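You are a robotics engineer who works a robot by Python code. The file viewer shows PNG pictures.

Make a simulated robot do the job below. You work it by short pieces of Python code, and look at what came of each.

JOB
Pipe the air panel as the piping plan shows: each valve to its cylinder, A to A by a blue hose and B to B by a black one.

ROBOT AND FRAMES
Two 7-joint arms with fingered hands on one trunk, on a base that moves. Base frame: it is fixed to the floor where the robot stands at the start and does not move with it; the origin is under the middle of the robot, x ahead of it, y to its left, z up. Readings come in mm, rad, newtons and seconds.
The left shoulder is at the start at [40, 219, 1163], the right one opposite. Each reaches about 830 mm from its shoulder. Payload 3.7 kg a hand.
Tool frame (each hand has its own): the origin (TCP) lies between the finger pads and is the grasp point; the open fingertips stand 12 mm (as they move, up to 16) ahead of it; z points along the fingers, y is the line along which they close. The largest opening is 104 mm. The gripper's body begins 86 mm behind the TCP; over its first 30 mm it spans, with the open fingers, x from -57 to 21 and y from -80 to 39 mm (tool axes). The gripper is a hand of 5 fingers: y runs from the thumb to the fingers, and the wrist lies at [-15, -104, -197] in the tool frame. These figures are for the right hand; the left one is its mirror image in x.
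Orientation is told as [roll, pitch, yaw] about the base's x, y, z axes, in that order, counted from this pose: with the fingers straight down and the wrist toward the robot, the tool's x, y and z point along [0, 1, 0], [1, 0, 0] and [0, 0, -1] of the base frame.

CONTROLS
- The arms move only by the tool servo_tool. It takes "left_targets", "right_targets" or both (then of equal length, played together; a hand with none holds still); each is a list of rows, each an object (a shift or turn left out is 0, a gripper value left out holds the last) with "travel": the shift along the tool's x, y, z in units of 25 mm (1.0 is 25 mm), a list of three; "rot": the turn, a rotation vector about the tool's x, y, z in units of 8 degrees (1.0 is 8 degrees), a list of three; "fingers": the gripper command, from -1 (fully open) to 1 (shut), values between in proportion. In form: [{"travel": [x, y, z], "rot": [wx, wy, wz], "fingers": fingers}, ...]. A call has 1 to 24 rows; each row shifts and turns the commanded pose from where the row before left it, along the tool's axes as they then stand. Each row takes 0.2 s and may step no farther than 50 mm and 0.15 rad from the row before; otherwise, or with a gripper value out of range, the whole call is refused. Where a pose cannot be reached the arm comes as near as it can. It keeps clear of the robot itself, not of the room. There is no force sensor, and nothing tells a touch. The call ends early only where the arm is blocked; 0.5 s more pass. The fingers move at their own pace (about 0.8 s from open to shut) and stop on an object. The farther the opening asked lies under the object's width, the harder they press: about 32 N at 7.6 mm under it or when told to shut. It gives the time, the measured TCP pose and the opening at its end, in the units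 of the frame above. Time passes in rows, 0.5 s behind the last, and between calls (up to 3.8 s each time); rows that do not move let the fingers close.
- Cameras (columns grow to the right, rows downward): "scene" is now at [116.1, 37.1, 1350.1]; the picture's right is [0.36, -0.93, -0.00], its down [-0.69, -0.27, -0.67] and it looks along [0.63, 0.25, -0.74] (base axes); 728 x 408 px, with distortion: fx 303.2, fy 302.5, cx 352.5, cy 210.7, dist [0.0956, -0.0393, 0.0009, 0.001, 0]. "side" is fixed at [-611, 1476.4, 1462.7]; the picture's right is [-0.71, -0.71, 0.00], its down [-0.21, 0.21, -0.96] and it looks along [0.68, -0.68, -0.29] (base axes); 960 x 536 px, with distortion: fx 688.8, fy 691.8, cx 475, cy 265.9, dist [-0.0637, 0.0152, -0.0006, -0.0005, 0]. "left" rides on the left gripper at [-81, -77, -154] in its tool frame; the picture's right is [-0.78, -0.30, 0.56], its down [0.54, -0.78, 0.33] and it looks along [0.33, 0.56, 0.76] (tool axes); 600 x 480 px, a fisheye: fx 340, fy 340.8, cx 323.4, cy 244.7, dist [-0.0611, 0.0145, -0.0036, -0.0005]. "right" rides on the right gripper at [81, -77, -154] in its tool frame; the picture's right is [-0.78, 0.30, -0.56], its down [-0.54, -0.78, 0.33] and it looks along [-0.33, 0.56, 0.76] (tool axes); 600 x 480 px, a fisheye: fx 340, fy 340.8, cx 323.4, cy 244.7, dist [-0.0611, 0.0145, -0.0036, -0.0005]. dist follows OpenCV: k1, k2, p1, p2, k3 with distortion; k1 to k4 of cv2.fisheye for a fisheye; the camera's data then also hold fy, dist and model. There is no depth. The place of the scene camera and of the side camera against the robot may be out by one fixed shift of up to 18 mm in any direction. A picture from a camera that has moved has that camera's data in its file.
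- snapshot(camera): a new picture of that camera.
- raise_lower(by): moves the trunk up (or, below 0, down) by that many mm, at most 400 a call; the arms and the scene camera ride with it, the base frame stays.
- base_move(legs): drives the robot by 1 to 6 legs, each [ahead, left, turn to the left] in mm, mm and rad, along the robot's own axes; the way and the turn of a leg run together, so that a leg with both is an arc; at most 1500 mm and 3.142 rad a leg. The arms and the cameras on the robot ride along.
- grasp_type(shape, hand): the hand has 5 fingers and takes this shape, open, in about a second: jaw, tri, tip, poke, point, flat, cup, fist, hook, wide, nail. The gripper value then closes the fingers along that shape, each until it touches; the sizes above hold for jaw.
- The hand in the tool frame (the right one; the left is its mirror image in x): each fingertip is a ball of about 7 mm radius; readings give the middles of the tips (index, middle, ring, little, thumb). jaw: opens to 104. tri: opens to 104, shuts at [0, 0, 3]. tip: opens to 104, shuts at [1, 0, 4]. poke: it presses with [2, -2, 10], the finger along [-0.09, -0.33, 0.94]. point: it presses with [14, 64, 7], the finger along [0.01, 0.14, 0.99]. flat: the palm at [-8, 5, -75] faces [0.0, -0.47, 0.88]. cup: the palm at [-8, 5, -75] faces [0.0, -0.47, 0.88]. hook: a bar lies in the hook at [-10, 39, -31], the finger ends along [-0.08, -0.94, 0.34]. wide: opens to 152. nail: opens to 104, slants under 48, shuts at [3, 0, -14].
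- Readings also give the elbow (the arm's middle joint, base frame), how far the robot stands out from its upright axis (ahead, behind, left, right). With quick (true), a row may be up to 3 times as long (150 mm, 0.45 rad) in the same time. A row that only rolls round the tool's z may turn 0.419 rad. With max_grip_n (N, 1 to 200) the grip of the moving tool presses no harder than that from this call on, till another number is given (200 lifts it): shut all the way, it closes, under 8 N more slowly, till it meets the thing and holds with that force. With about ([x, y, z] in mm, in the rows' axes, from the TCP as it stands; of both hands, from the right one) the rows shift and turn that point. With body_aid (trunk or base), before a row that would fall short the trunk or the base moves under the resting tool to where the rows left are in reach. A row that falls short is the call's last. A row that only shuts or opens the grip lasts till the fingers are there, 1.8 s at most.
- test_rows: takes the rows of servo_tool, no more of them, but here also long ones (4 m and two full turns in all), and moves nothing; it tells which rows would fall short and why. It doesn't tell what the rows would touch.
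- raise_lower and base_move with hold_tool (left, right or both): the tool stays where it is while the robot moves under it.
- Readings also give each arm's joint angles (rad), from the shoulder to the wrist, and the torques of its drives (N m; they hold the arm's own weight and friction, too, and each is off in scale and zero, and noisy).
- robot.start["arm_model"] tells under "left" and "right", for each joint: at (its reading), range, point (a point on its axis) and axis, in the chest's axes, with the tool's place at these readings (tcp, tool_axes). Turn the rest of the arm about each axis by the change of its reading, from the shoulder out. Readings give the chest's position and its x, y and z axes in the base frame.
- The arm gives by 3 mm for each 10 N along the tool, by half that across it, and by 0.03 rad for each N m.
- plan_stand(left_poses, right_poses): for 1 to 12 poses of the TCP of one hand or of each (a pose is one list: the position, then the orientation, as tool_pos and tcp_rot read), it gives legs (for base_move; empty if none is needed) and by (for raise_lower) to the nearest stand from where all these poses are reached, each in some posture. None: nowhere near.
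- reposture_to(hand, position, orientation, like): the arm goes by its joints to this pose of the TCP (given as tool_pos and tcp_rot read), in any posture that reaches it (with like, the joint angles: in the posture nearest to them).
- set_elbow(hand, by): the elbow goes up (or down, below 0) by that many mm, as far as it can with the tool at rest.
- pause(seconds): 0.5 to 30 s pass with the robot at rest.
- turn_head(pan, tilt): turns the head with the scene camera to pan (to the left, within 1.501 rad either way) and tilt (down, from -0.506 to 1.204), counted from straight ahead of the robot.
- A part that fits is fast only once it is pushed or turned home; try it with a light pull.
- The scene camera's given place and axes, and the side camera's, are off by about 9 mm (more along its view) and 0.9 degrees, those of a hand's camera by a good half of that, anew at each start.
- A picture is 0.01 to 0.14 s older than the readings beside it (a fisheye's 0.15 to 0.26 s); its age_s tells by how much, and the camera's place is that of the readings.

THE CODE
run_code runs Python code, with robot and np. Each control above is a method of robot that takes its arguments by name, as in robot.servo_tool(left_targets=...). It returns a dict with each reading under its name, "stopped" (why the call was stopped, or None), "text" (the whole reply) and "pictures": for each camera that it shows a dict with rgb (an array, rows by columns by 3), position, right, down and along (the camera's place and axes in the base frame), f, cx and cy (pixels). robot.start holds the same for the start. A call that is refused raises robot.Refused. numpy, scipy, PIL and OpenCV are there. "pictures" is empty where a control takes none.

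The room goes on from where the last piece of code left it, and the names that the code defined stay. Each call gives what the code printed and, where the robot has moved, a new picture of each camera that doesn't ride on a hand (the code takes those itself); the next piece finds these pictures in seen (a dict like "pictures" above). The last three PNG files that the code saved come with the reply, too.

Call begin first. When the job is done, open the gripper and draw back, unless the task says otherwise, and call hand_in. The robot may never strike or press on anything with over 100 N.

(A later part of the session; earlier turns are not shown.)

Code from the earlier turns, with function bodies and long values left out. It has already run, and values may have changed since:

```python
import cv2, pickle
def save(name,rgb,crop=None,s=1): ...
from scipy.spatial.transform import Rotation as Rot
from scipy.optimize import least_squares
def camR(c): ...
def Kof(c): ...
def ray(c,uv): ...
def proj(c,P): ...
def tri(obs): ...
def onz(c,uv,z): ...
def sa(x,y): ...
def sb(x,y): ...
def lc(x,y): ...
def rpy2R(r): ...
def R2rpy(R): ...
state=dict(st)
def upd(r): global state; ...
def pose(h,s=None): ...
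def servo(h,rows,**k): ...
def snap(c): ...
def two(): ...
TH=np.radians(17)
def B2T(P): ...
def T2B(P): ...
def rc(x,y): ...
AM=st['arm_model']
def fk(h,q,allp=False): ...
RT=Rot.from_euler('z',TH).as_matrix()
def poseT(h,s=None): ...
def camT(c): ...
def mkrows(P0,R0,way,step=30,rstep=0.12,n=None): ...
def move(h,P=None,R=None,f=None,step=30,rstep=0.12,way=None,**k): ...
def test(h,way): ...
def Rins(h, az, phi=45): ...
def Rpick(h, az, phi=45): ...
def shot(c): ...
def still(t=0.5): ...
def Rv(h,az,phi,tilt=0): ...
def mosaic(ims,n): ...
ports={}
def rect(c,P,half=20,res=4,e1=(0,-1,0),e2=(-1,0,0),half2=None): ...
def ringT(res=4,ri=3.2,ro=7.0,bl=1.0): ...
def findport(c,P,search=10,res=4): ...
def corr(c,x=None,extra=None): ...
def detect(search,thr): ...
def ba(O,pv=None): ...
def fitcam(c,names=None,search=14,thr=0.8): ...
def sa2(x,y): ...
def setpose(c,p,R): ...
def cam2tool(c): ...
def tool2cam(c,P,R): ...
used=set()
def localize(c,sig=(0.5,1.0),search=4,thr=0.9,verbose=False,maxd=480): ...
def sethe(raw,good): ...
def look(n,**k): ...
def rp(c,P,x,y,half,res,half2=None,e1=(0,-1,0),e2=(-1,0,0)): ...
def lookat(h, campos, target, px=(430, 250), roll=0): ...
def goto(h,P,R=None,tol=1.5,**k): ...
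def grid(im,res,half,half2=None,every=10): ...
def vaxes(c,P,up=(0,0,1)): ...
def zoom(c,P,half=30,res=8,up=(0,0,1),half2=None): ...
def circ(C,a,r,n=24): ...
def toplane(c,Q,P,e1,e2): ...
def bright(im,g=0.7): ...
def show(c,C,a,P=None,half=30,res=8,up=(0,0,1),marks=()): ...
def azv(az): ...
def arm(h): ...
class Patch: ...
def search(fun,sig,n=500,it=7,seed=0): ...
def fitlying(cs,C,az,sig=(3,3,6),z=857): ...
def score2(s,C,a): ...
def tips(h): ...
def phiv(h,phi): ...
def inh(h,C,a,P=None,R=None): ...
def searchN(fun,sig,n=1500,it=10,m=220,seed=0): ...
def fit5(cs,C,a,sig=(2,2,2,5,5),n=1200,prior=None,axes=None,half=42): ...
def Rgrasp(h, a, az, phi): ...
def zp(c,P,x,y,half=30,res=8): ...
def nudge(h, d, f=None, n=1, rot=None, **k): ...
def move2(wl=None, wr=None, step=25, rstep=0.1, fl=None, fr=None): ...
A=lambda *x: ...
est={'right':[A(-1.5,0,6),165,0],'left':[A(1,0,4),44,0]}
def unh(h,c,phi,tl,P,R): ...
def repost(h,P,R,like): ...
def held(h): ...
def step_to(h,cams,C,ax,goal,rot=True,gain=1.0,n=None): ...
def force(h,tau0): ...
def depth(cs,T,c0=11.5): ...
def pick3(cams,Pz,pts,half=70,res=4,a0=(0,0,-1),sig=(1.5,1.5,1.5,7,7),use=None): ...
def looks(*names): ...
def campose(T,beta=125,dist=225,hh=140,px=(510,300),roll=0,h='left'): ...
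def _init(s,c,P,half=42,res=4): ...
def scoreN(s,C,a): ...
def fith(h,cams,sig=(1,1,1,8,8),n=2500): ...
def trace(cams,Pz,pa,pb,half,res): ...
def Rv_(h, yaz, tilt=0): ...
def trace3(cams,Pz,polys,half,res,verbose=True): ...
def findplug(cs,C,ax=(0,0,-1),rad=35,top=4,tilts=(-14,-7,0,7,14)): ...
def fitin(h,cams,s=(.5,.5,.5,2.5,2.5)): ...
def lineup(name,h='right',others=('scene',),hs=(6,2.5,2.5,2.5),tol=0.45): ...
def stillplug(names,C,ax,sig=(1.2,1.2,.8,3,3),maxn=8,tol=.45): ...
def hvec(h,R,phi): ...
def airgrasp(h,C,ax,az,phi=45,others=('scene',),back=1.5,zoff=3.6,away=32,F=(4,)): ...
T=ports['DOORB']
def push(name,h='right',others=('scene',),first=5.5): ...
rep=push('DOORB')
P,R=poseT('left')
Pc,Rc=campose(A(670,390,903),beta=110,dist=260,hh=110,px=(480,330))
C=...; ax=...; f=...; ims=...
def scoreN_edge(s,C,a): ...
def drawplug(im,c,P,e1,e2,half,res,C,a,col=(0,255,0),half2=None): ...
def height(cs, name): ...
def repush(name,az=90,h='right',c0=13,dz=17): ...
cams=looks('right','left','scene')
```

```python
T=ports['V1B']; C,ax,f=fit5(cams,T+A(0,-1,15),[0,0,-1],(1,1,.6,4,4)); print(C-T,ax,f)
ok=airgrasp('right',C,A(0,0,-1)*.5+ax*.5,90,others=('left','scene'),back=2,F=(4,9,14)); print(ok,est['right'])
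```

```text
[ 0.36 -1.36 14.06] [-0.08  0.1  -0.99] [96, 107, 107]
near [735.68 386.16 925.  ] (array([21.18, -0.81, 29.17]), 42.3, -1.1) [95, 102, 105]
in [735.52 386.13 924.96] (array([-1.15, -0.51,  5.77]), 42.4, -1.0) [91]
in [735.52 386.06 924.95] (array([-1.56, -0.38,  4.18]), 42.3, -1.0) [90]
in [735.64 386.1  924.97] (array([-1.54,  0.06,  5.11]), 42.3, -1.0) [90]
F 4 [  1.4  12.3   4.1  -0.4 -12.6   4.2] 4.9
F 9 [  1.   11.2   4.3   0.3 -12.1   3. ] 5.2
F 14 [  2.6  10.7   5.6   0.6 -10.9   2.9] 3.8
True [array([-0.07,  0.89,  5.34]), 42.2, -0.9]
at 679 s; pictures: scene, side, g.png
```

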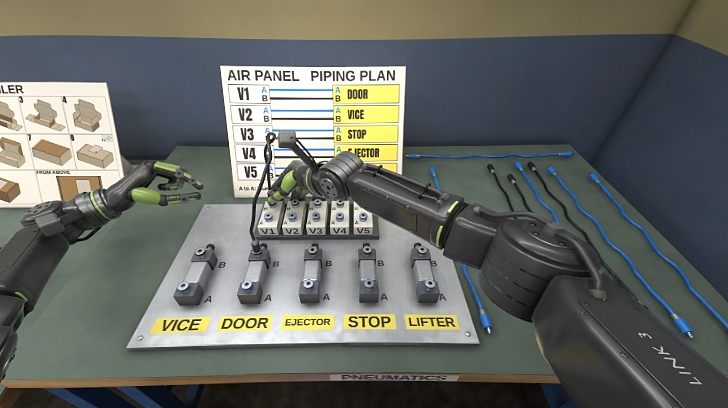

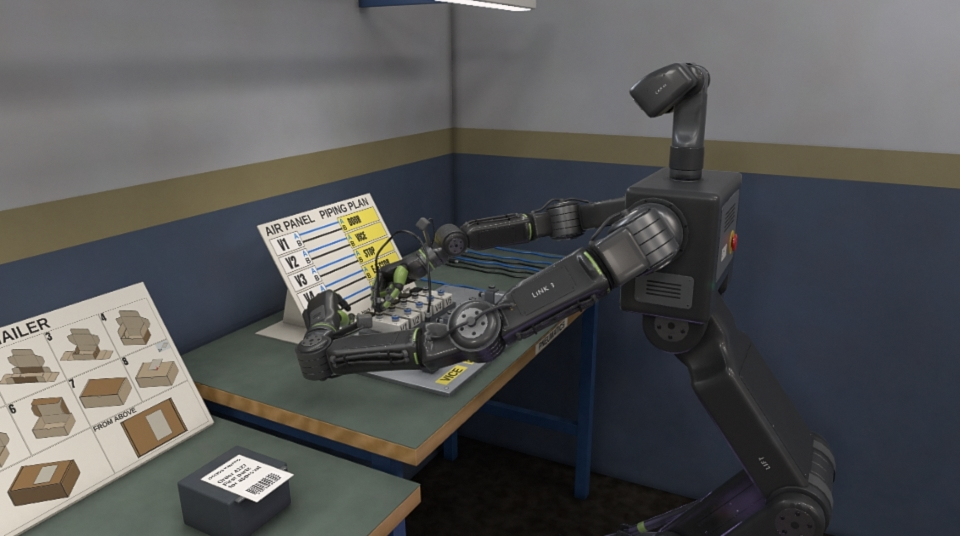

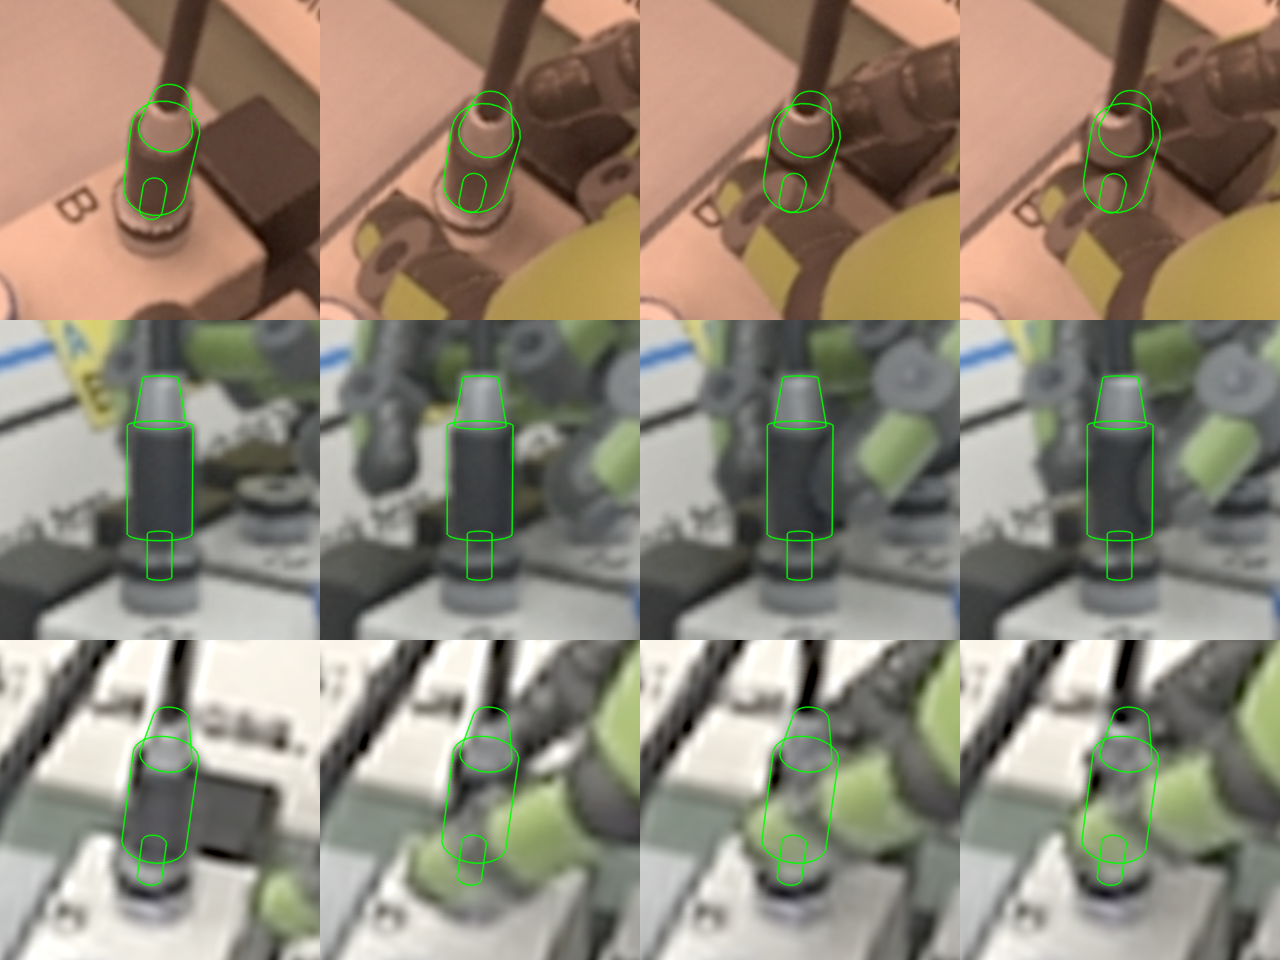

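```python
tau0=np.array(state['right_joint torques']); P0=cam2tool(look('right'))[0]; print(tips('right')[0].ravel())
nudge('right',A(0,0,-17),n=2); cams=looks('right','left'); print(cam2tool(cams[0])[0]-P0,force('right',tau0),tips('right')[0].ravel(),height(cams[1:],'V1B'))
im=show(cams[1],T+A(0,0,11),A(0,0,-1),P=T+A(0,0,12),half=26,res=7)
nudge('right',A(0,0,8),n=1); servo('right',[{'fingers':0.45}]); P,R=poseT('right'); move('right',P+A(0,-50,25),step=12)
cams=looks('right','left','scene'); print([height(cams[1:2],n) for n in('V1B','DOORB')])
save('a.png',np.hstack([im]+[show(cams[1],ports[n]+A(0,0,11),A(0,0,-1),P=ports[n]+A(0,0,12),half=26,res=7) for n in('V1B','DOORB')]))
```

```text
[  2.6  10.7   5.6   0.6 -10.9   2.9]
[ 1.87  0.53 -6.33] [ -0.4    2.5  -15.04] [  2.1  11.2   4.3   5.9 -10.8   2.9] [(np.float64(12.6), 47)]
[[(np.float64(11.6), 99)], [(np.float64(11.8), 72)]]
at 685 s; pictures: scene, side, a.png
```

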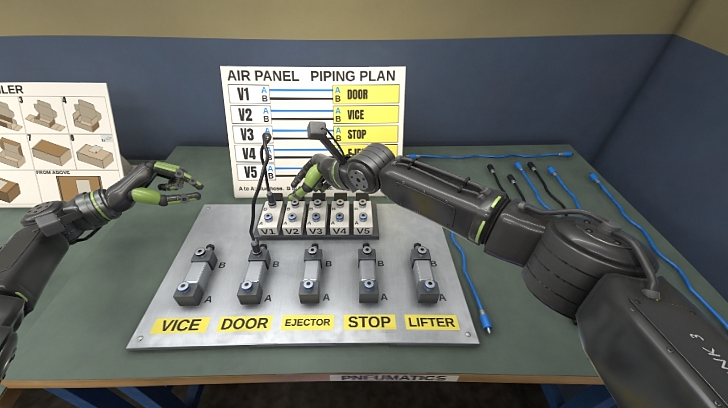

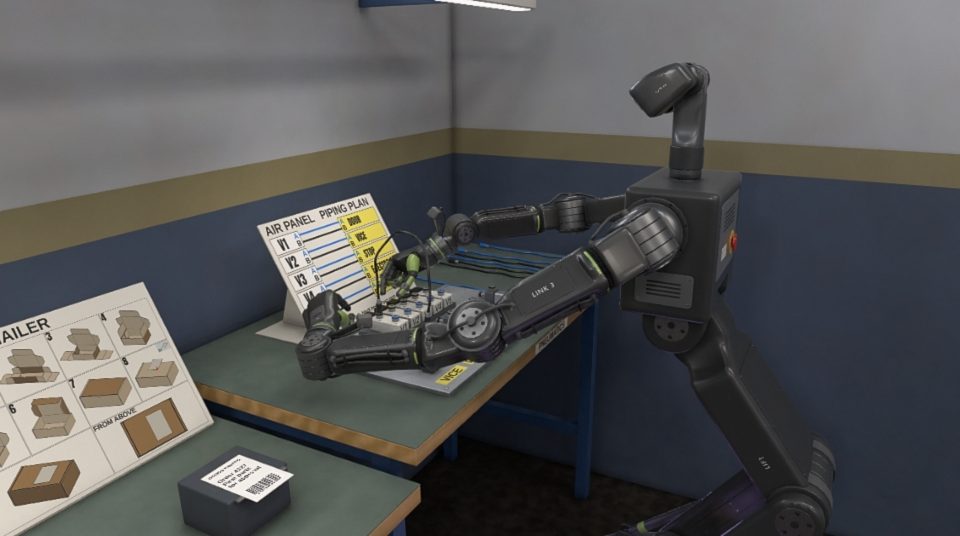

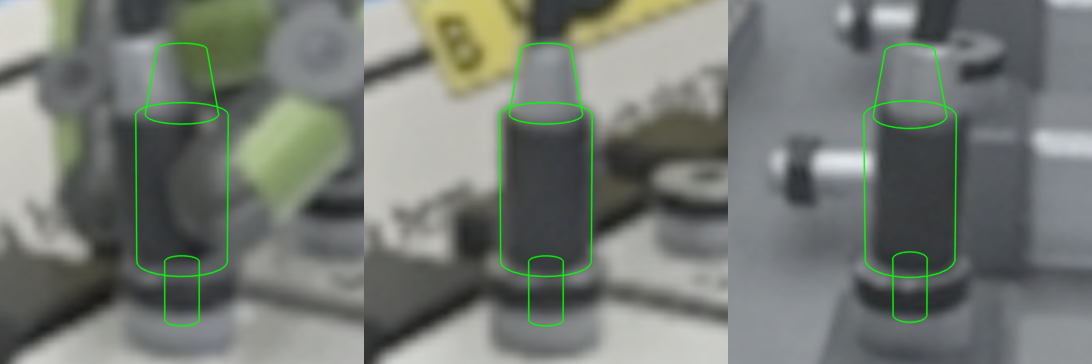

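```python
move('right',way=[(A(700,250,1000),Rins('right',90,45)),(A(560,50,1100),Rins('right',90,30))],f=0.42)
move('left',way=[(A(680,540,1040),Rins('left',-70,55)),(A(560,540,1120),Rins('left',-80,35))]); arm('left'); arm('right')
r=upd(robot.base_move(legs=[[-420,0,0]])); print(r['robot x, y, heading'],B2T(r['chest position']))
r=upd(robot.turn_head(pan=-0.1,tilt=1.15)); sc=corr(shot('scene')); save('a.png',bright(sc['rgb'],.55),(150,100,600,400),3)
```

```text
miss right [ 3.16  1.07 -0.6 ] 0.2
miss left [2.95 1.96 0.2 ] 0.4
left q [ 1.38  1.45 -1.    1.95  1.65 -1.07  0.91] elbow [ 185.21  762.78 1168.2 ] tcp [ 557.05  538.04 1119.8 ] w 6.1
right q [ 1.61  1.16 -1.28  2.05  1.48 -1.08  1.11] elbow [ 264.64 -274.05 1178.1 ] tcp [ 556.8    49.15 1100.6 ] w 28.8
[-387.9, 124.0, 0.286] [-328.49  235.53 1168.3 ]
at 696 s; pictures: scene, side, a.png
```

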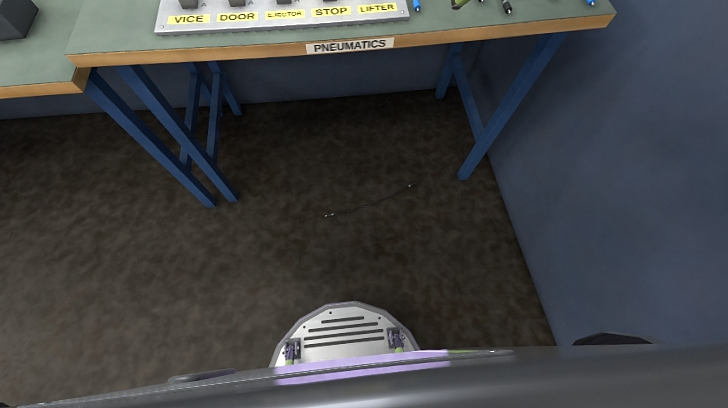

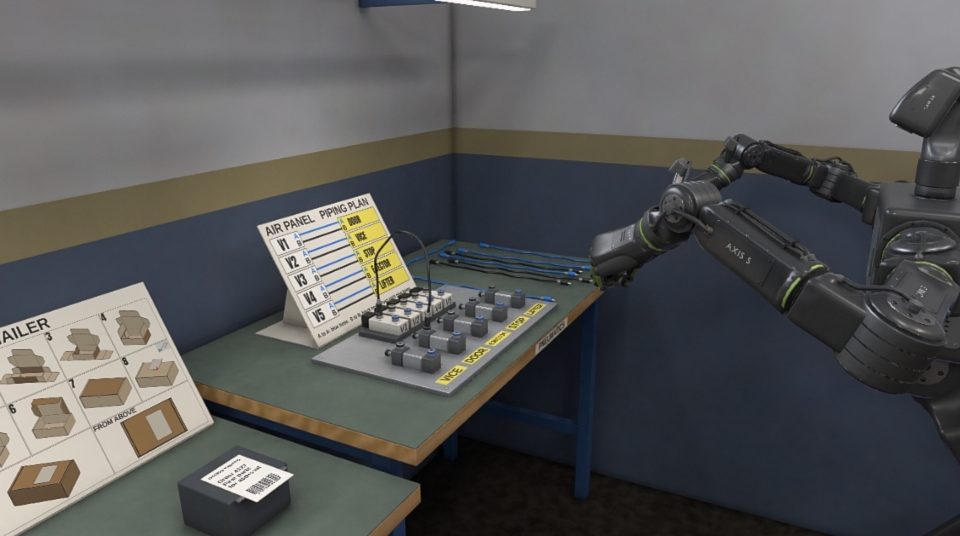

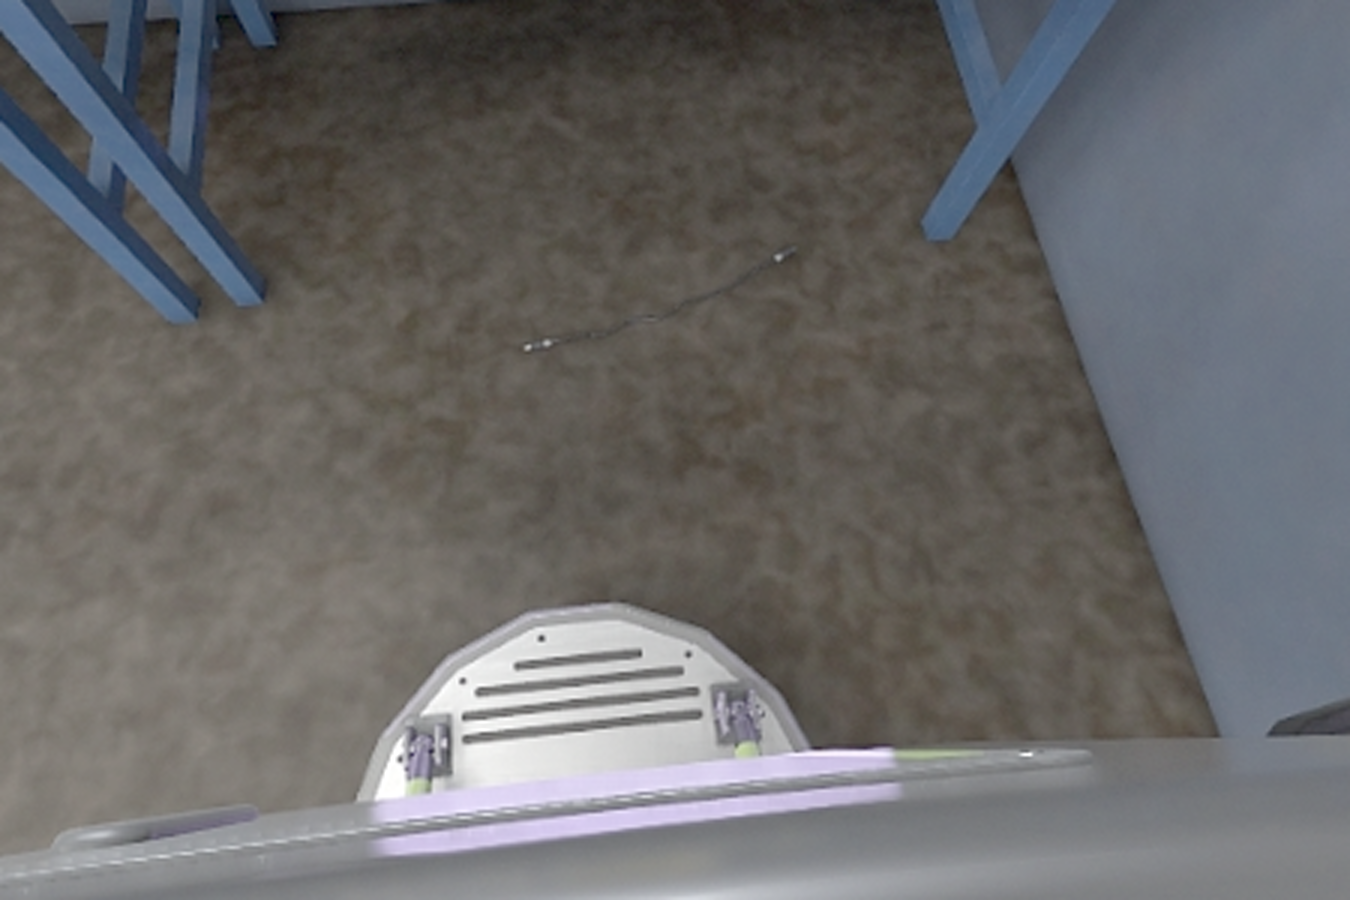

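```python
fp=lambda x,y:(150+x/3-.33,100+y/3-.33)
tipF=onz(sc,fp(528,348),6.5); ferF=onz(sc,fp(548,343),6.5); print(tipF,ferF,onz(sc,fp(779,258),6.5)); print('base rim',onz(sc,[fp(570,604),fp(440,665),fp(780,695)],230)-A(-328,235,0))
def fkq(h,q):
    return fk(h,q,True)
def ik(h,Pc,Rc,q0,w=None,elbow=None):
    rg=np.array(AM[h]['range']); mid=rg.mean(1); hw=(rg[:,1]-rg[:,0])/2
    def res(q):
        P,R,pts,axs=fkq(h,q); e=[(P-Pc)/2,Rot.from_matrix(Rc.T@R).as_rotvec()*100,0.5*((q-mid)/hw)**3]
        if elbow is not None: e.append((pts[3]-elbow)/300)
        return np.concatenate(e)
    s_=least_squares(res,np.clip(q0,rg[:,0]+1e-3,rg[:,1]-1e-3),bounds=(rg[:,0],rg[:,1]),max_nfev=60); P,R,pts,axs=fkq(h,s_.x)
    return s_.x,np.linalg.norm(P-Pc),pts[3],s_.cost
def Rz(d): return Rot.from_euler('z',d,degrees=True).as_matrix()
Cf=(tipF+ferF)/2; azf=np.degrees(np.arctan2(*(tipF-ferF)[[1,0]])); print(Cf,azf)
rg_=np.random.default_rng(0)
for hd,rad,beta in[(43,440,148),(43,470,148),(60,450,150)]:
    ch=A(Cf[0],Cf[1],0)+rad*azv(beta)+A(0,0,763); Rb=Rz(hd); Rg=Rv_('right',azf-90); seen_=[]
    for k in range(8):
        q,e,el,c_=ik('right',Rb.T@(Cf+A(0,0,3)-ch),Rb.T@Rg,rg_.uniform(-1,1,7)*A(1,1,2,1,2,1,2)+A(0,.5,0,1,0,0,0))
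        if e<1 and not any(np.linalg.norm(q-s_)<.5 for s_ in seen_): seen_.append(q); print(hd,rad,ch,q,el,round(c_,2))
pose_=[float(x) for x in T2B(Cf+A(0,0,3))]+[float(x) for x in R2rpy(RT@Rg)]
print(robot.plan_stand(right_poses=[pose_])['text'])
```

```text
[349.37 274.13   6.5 ] [354.6  242.27   6.5 ] [ 466.42 -145.68    6.5 ]
base rim [[ 253.52    1.27  230.  ]
 [ 205.1   150.36  230.  ]
 [ 135.58 -219.17  230.  ]]
[351.98 258.2    6.5 ] 99.32302162128249
43 440 [-21.16 491.36 763.  ] [-0.42  0.24  0.15  0.78 -2.67 -0.18 -3.  ] [ -69.28 -298.75 -288.11] 0.22
43 440 [-21.16 491.36 763.  ] [-0.16 -0.07  1.24  0.78  1.41 -0.49 -1.86] [  -6.25 -215.46 -314.16] 0.04
43 440 [-21.16 491.36 763.  ] [-0.42  0.28  0.06  0.78  0.73  0.2  -0.03] [ -69.24 -307.87 -285.48] 0.01
43 440 [-21.16 491.36 763.  ] [-0.41  0.42 -0.3   0.78  1.36  0.33 -0.32] [ -60.08 -342.33 -275.91] 0.01
43 470 [-46.6  507.26 763.  ] [ 0.15  0.62 -2.1   0.68 -0.66 -0.79 -3.  ] [  68.71 -389.18 -266.52] 0.17
43 470 [-46.6  507.26 763.  ] [-0.19  0.04  1.06  0.69  1.57 -0.42 -1.84] [ -11.57 -250.38 -311.91] 0.03
43 470 [-46.6  507.26 763.  ] [-0.27  0.57 -0.77  0.68 -1.49 -0.45  2.97] [ -21.17 -378.98 -268.13] 0.13
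43 470 [-46.6  507.26 763.  ] [-0.34  0.2   0.44  0.69 -0.6   0.22  0.95] [ -46.76 -290.72 -297.51] 0.01
43 470 [-46.6  507.26 763.  ] [-0.33  0.5  -0.48  0.69  1.38  0.36 -0.16] [ -36.45 -363.45 -273.07] 0.01
60 450 [-37.73 483.2  763.  ] [-0.53  0.27  0.05  0.66  0.89  0.37  0.12] [ -99.89 -305.59 -272.8 ] 0.02
60 450 [-37.73 483.2  763.  ] [-0.47  0.48 -0.65  0.66  1.68  0.59 -0.02] [ -76.76 -354.2  -263.73] 0.02
60 450 [-37.73 483.2  763.  ] [-0.49  0.13  0.51  0.66 -0.01  0.3   0.58] [ -94.16 -269.14 -284.39] 0.02
60 450 [-37.73 483.2  763.  ] [-0.24 -0.04  1.48  0.66  1.62 -0.53 -1.97] [ -34.6  -226.8  -308.84] 0.05
legs: [[375.0, 225.0, 0.0], [0.0, 0.0, 0.262]]
by: -400.0
at 696 s; pictures: scene, side
```

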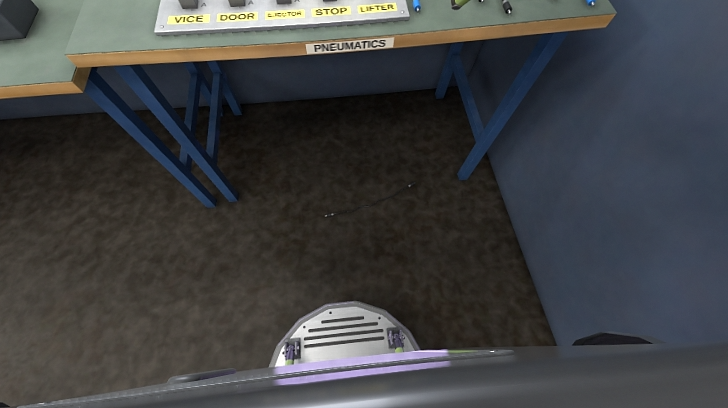

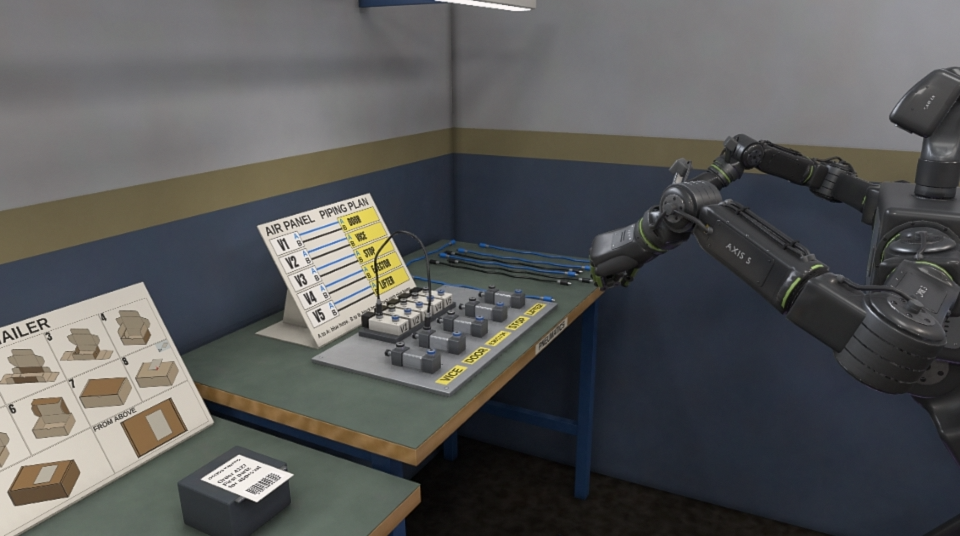

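```python
def basepose():
    c=B2T(state['chest position']); ax_=np.array(state['chest axes'])[0]; return c,np.degrees(np.arctan2(ax_[1],ax_[0])-TH)
def base_to(u,v,hd,turn_first=True):
    c,h0=basepose(); legs=[]; d=A(u-c[0],v-c[1],0); t=float(np.radians(hd-h0))
    if turn_first:
        if abs(t)>.004: legs.append([0,0,t])
        e=Rz(hd).T@d; legs.append([float(e[0]),float(e[1]),0])
    else:
        e=Rz(h0).T@d; legs.append([float(e[0]),float(e[1]),0])
        if abs(t)>.004: legs.append([0,0,t])
    legs=[l for l in legs if np.hypot(l[0],l[1])>3 or abs(l[2])>.004]
    if legs: r=upd(robot.base_move(legs=legs))
    print('base',basepose(),state['stands out'])
base_to(-340,507,43,turn_first=False)
ch,hd=basepose(); rel=Rz(43).T@(Cf-A(-46.6,507.3,0)); Rg=Rv_('right',azf-90)
Pd=A(ch[0],ch[1],0)+Rz(hd)@A(rel[0]+40,rel[1],0)+A(0,0,560)
q,e,el,c_=ik('right',Rz(hd).T@(Pd-ch),Rz(hd).T@Rg,A(-.4,.4,0,1.3,.8,.3,0)); print(rel,q,e,el)
r=repost('right',Pd,Rg,q); arm('right')
r=upd(robot.raise_lower(by=-400)); print(r['trunk travel left (down, up)'],basepose(),r['stands out']); arm('right'); arm('left')
```

```text
base (array([-339.78,  509.51, 1168.8 ]), np.float64(43.297048330055496)) [522.0, 340.0, 598.0, 572.0]
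[ 121.62 -454.01    6.5 ] [-0.68  0.15  0.47  1.6   0.36 -0.43  0.14] 0.0014115706254472131 [-143.27 -275.64 -254.7 ]
right q [-0.68  0.16  0.46  1.6   0.35 -0.42  0.17] elbow [-251.39  209.98  915.2 ] tcp [ 87.96 290.79 559.  ] w 28.8
[-6.0, 466.0] (array([-343.41,  507.9 ,  768.4 ]), np.float64(43.271463747871394)) [508.0, 479.0, 598.0, 518.0]
right q [-0.67  0.15  0.46  1.6   0.36 -0.42  0.15] elbow [-256.39  207.32  516.8 ] tcp [ 88.78 291.06 160.1 ] w 28.8
left q [ 1.37  1.44 -0.99  1.94  1.65 -1.07  0.9 ] elbow [-633.48  959.75  766.8 ] tcp [-213.41 1056.25  722.1 ] w 6.1
at 711 s; pictures: scene, side
```

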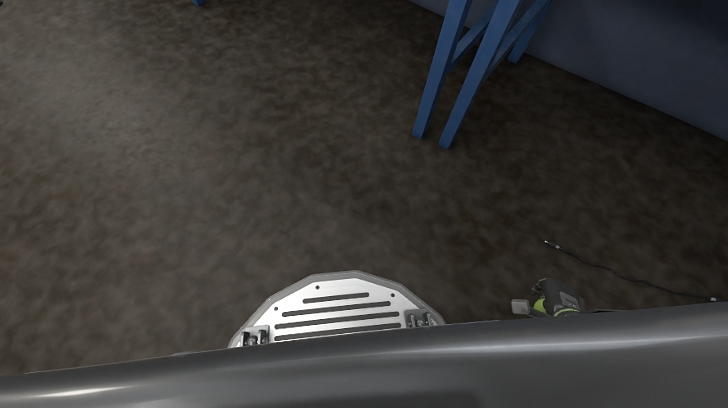

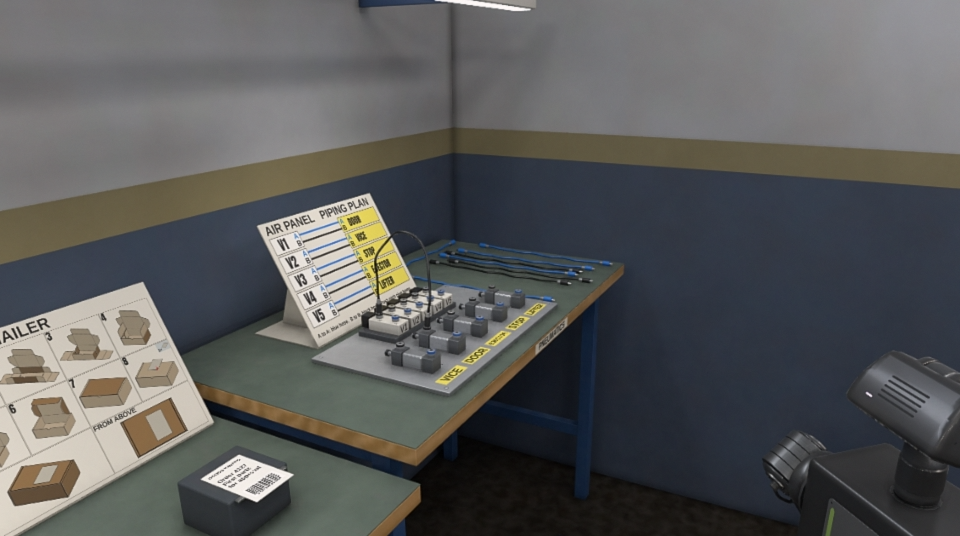

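```python
base_to(-46,507,basepose()[1])
goto('right',A(Cf[0]-20,Cf[1]-10,110),Rg,f=0.3); still(.6); f1=localize(shot('right'))
goto('right',A(Cf[0],Cf[1]-35,55),Rg); still(.6); f2=localize(shot('right')); arm('right')
save('a.png',np.hstack([bright(rect(c,Cf,60,5),.5) for c in(f1,f2)]))
```

```text
base (array([-39.72, 513.45, 768.4 ]), np.float64(43.93593555026997)) [507.0, 479.0, 599.0, 518.0]
right q [-0.59  0.38  0.12  0.94  0.56  0.14  0.24] elbow [120.1  196.16 511.9 ] tcp [351.07 223.11  54.9 ] w 34.0
at 717 s; pictures: scene, side, a.png
```

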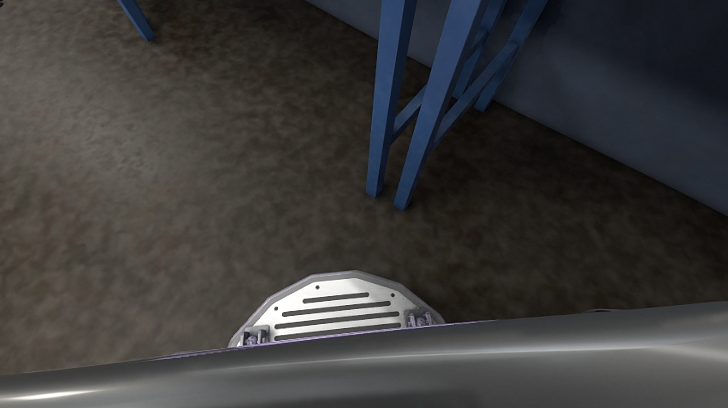

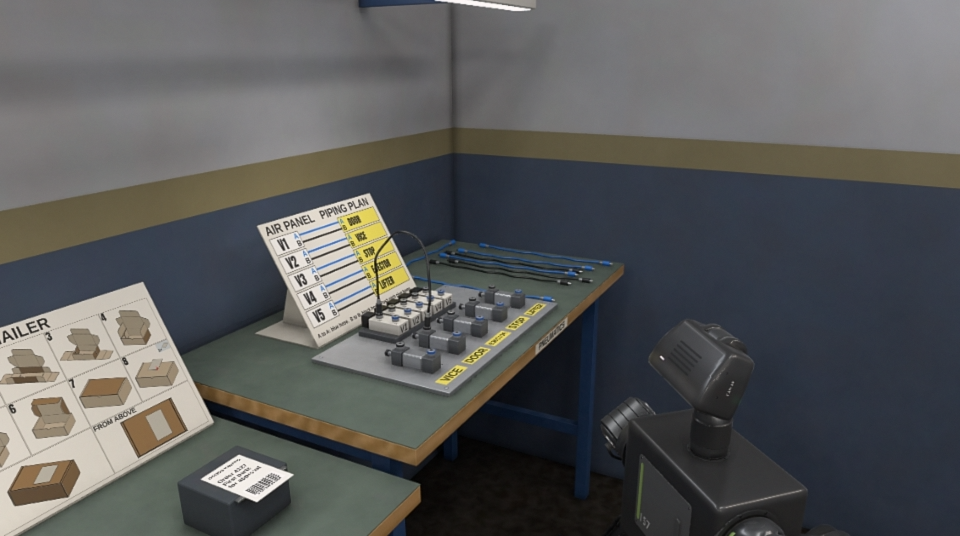

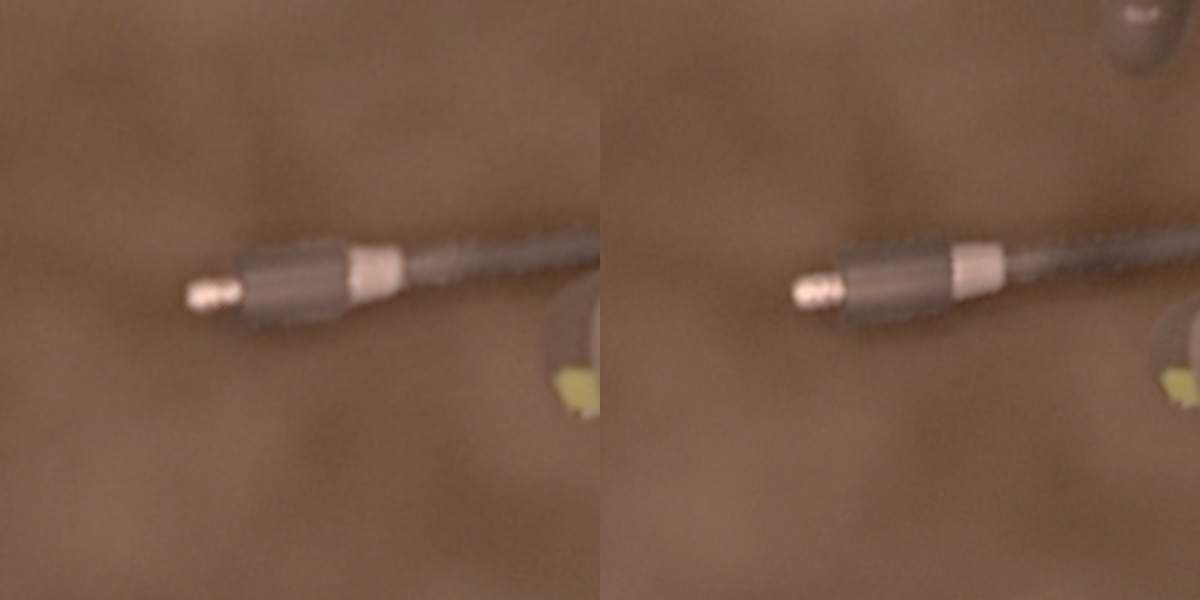

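```python
C,ax,f=fit5([f1,f2],A(355.5,259,6.5),azv(97),(1.5,1.5,1.5,3,2)); print(C,ax,f)
Cl,azl,f=fitlying([f2],C,97,(1,1,2),z=6.5) if False else (C,np.degrees(np.arctan2(ax[1],ax[0])),0)
r=upd(robot.grasp_type(shape='tri',hand='right')); servo('right',[{'fingers':0.3}])
Rg=Rv_('right',azl-90); G=A(Cl[0],Cl[1],Cl[2]+0.3+3.8)
goto('right',G+A(0,0,18),Rg,tol=1); tau0=np.array(state['right_joint torques'])
for dz in(5,1.5,0):
    move('right',G+A(0,0,dz),Rg); still(.5); print(dz,poseT('right')[0]-G,force('right',tau0),np.array(state['right_fingertips'])[[0,1,4]].ravel())
f3=localize(shot('right')); save('a.png',bright(show(f3,C,ax,half=45,res=6),.7))
```

```text
[355.64 259.55   6.22] [-0.1   0.99 -0.1 ] [114, 122]
5 [-0.24  0.3   5.08] [ 1.81 -0.26 -3.27] [  8.8  25.5   3.1  -8.9  26.    3.6   0.5 -26.    2.6]
1.5 [1.63 0.25 1.58] [ 1.92 -0.75 -6.2 ] [  8.8  25.5   3.1  -8.9  26.    3.6   0.5 -26.    2.6]
0 [-2.57 -1.18  1.58] [ 1.29 -1.45 -7.81] [  9.3  24.2   4.3  -8.9  26.    3.6   0.4 -25.6   3. ]
at 725 s; pictures: scene, side, a.png
```

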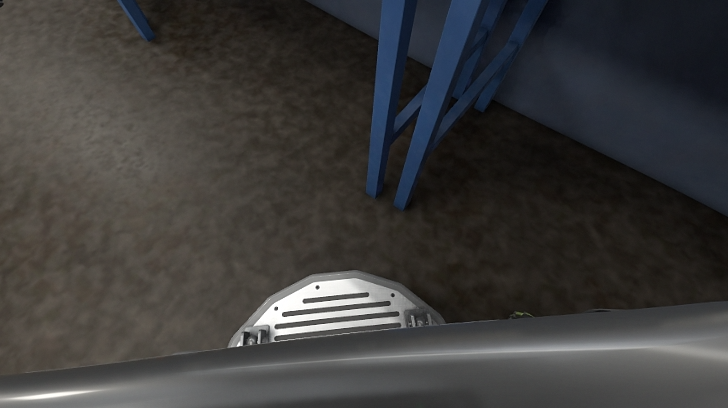

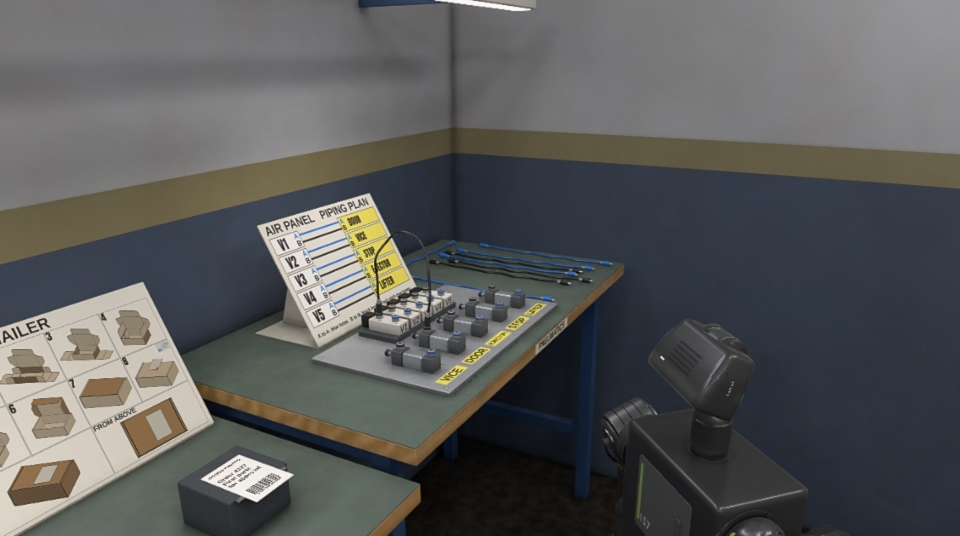

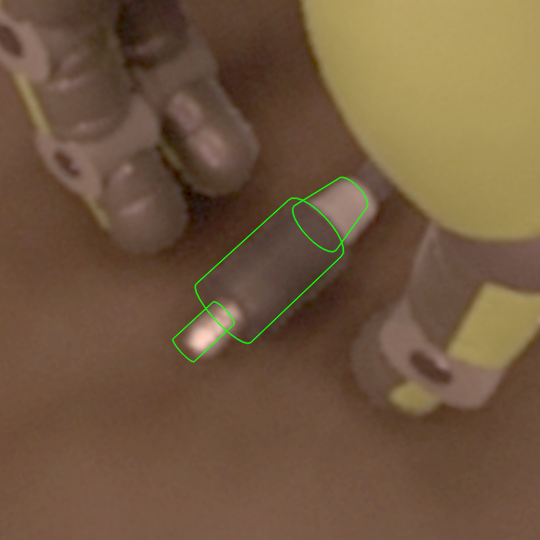

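```python
def t3(h='right'): return np.array(state[h+'_fingertips'])[[0,1,4]].ravel()
nudge('right',A(1.5,0.5,-0.5))
servo('right',[{'fingers':1}],max_grip_n=5); print(t3()); servo('right',[{'fingers':1},{}],max_grip_n=16); print(t3())
move('right',poseT('right')[0]+A(0,-5,60),step=10); still(1); print(t3())
f3=localize(shot('right')); P,R=cam2tool(f3); save('a.png',bright(show(f3,P+R@A(0,0,4),R[:,0],half=45,res=6),.7))
```

```text
[  9.3  19.    4.1  -8.3  17.9   3.6  -0.1 -24.9   4.5]
[  9.7   6.1   4.8  -9.9   7.1   5.9   0.  -21.6   6. ]
miss right [-0.41  2.55  4.  ] 0.7
[ 10.    5.3   5.   -8.7   7.5   4.5   2.2 -15.4   4.7]
at 730 s; pictures: scene, side, a.png
```

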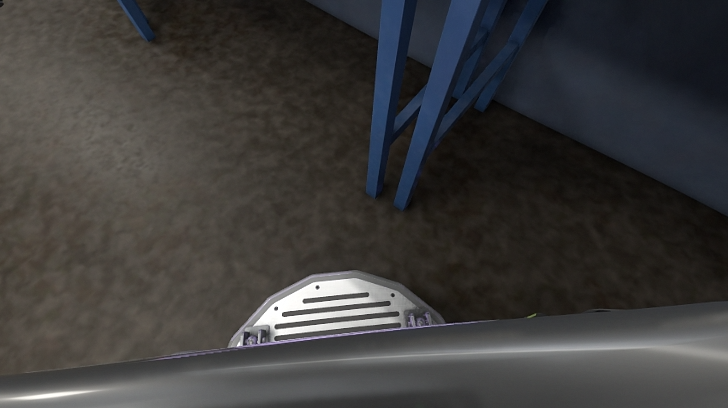

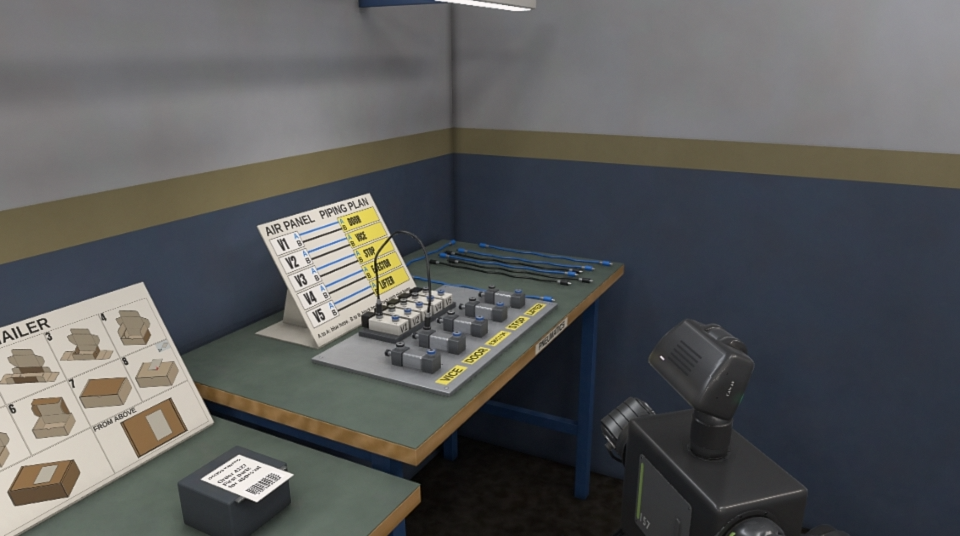

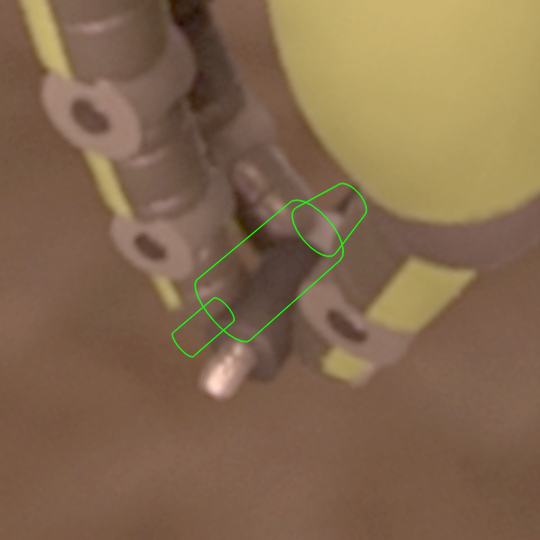

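```python
import inspect
print(basepose(), poseT('right'), tips('right'))
```

```text
(array([-39.85, 512.34, 769.3 ]), np.float64(43.93593555026997)) (array([354.47, 252.7 ,  69.5 ]), array([[-0.09,  1.  , -0.  ],
       [ 1.  ,  0.09,  0.01],
       [ 0.01, -0.  , -1.  ]])) (array([[ 10. ,   5.3,   5. ],
       [  2.2, -15.4,   4.7]]), array([[358.79, 263.19,  64.54],
       [338.92, 253.47,  64.86]]))
at 730 s; pictures: none, as the robot has not moved
```

```python
nudge('right',A(0,0,60),n=4); still(.6)
c=shot('right'); s=shot('scene'); print(t3(),poseT('right')[0]); arm('right'); arm('left')
save('a1.png',np.hstack([cv2.resize(bright(c['rgb']),(750,600)),cv2.resize(bright(s['rgb']),(1070,600))]))
```

```text
[ 10.    5.3   5.   -8.7   7.5   4.5   2.2 -15.4   4.7] [355.33 253.8  128.2 ]
right q [-0.73  0.13  0.47  1.46  0.45 -0.25  0.11] elbow [ 37.37 210.47 524.4 ] tcp [355.33 253.8  128.2 ] w 0.0
left q [ 1.37  1.45 -0.99  1.94  1.65 -1.07  0.9 ] elbow [-337.41  964.28  768.8 ] tcp [  84.29 1062.38  721.6 ] w 6.1
at 732 s; pictures: scene, side, a1.png
```

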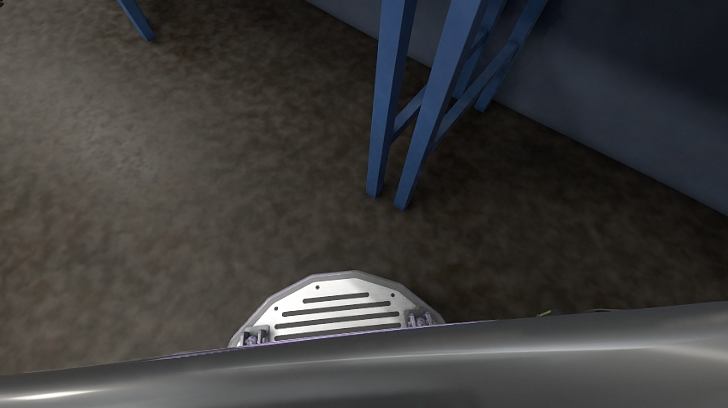

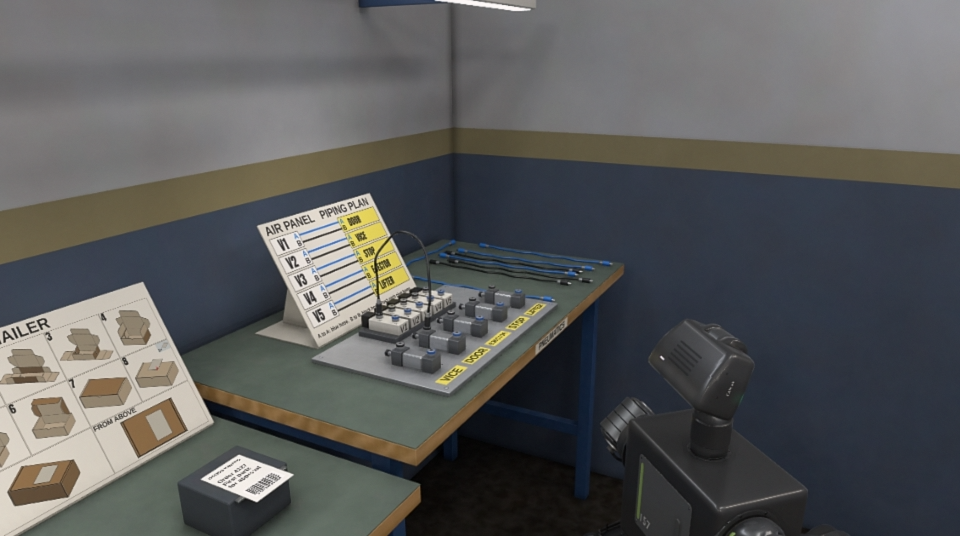

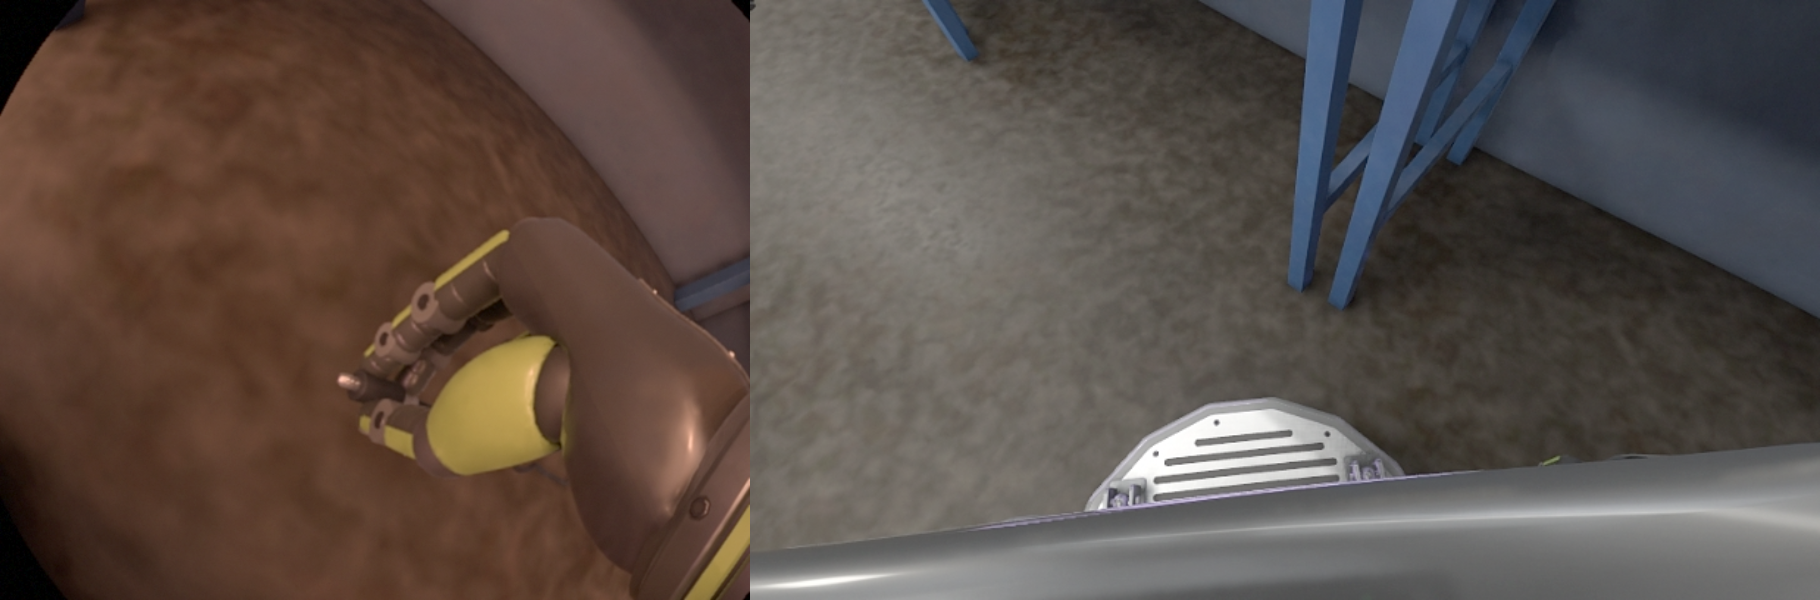

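```python
nudge('right',A(-20,0,60),n=4)
upd(robot.raise_lower(by=300)); print(t3(),poseT('right')[0])
base_to(-240,450,44); print(t3(),poseT('right')[0])
upd(robot.raise_lower(by=100)); print(t3(),poseT('right')[0]); arm('right')
c=shot('right'); s=shot('scene')
save('a2.png',np.hstack([cv2.resize(bright(c['rgb']),(750,600)),cv2.resize(bright(s['rgb']),(1070,600))]))
```

```text
[ 10.    5.3   5.   -8.7   7.5   4.5   2.2 -15.4   4.7] [334.49 253.69 487.7 ]
base (array([-247.  ,  442.55, 1066.8 ]), np.float64(43.427817846653724)) [507.0, 398.0, 599.0, 509.0]
[ 10.    5.3   5.   -8.7   7.5   4.5   2.2 -15.4   4.7] [125.19 181.01 488.9 ]
[ 10.    5.3   5.   -8.7   7.5   4.5   2.1 -15.4   3.8] [123.54 180.05 587.1 ]
right q [-0.88  0.05  0.54  1.75  0.45 -0.38  0.1 ] elbow [-216.45  134.77  957.2 ] tcp [123.54 180.05 587.1 ] w 0.0
at 745 s; pictures: scene, side, a2.png
```

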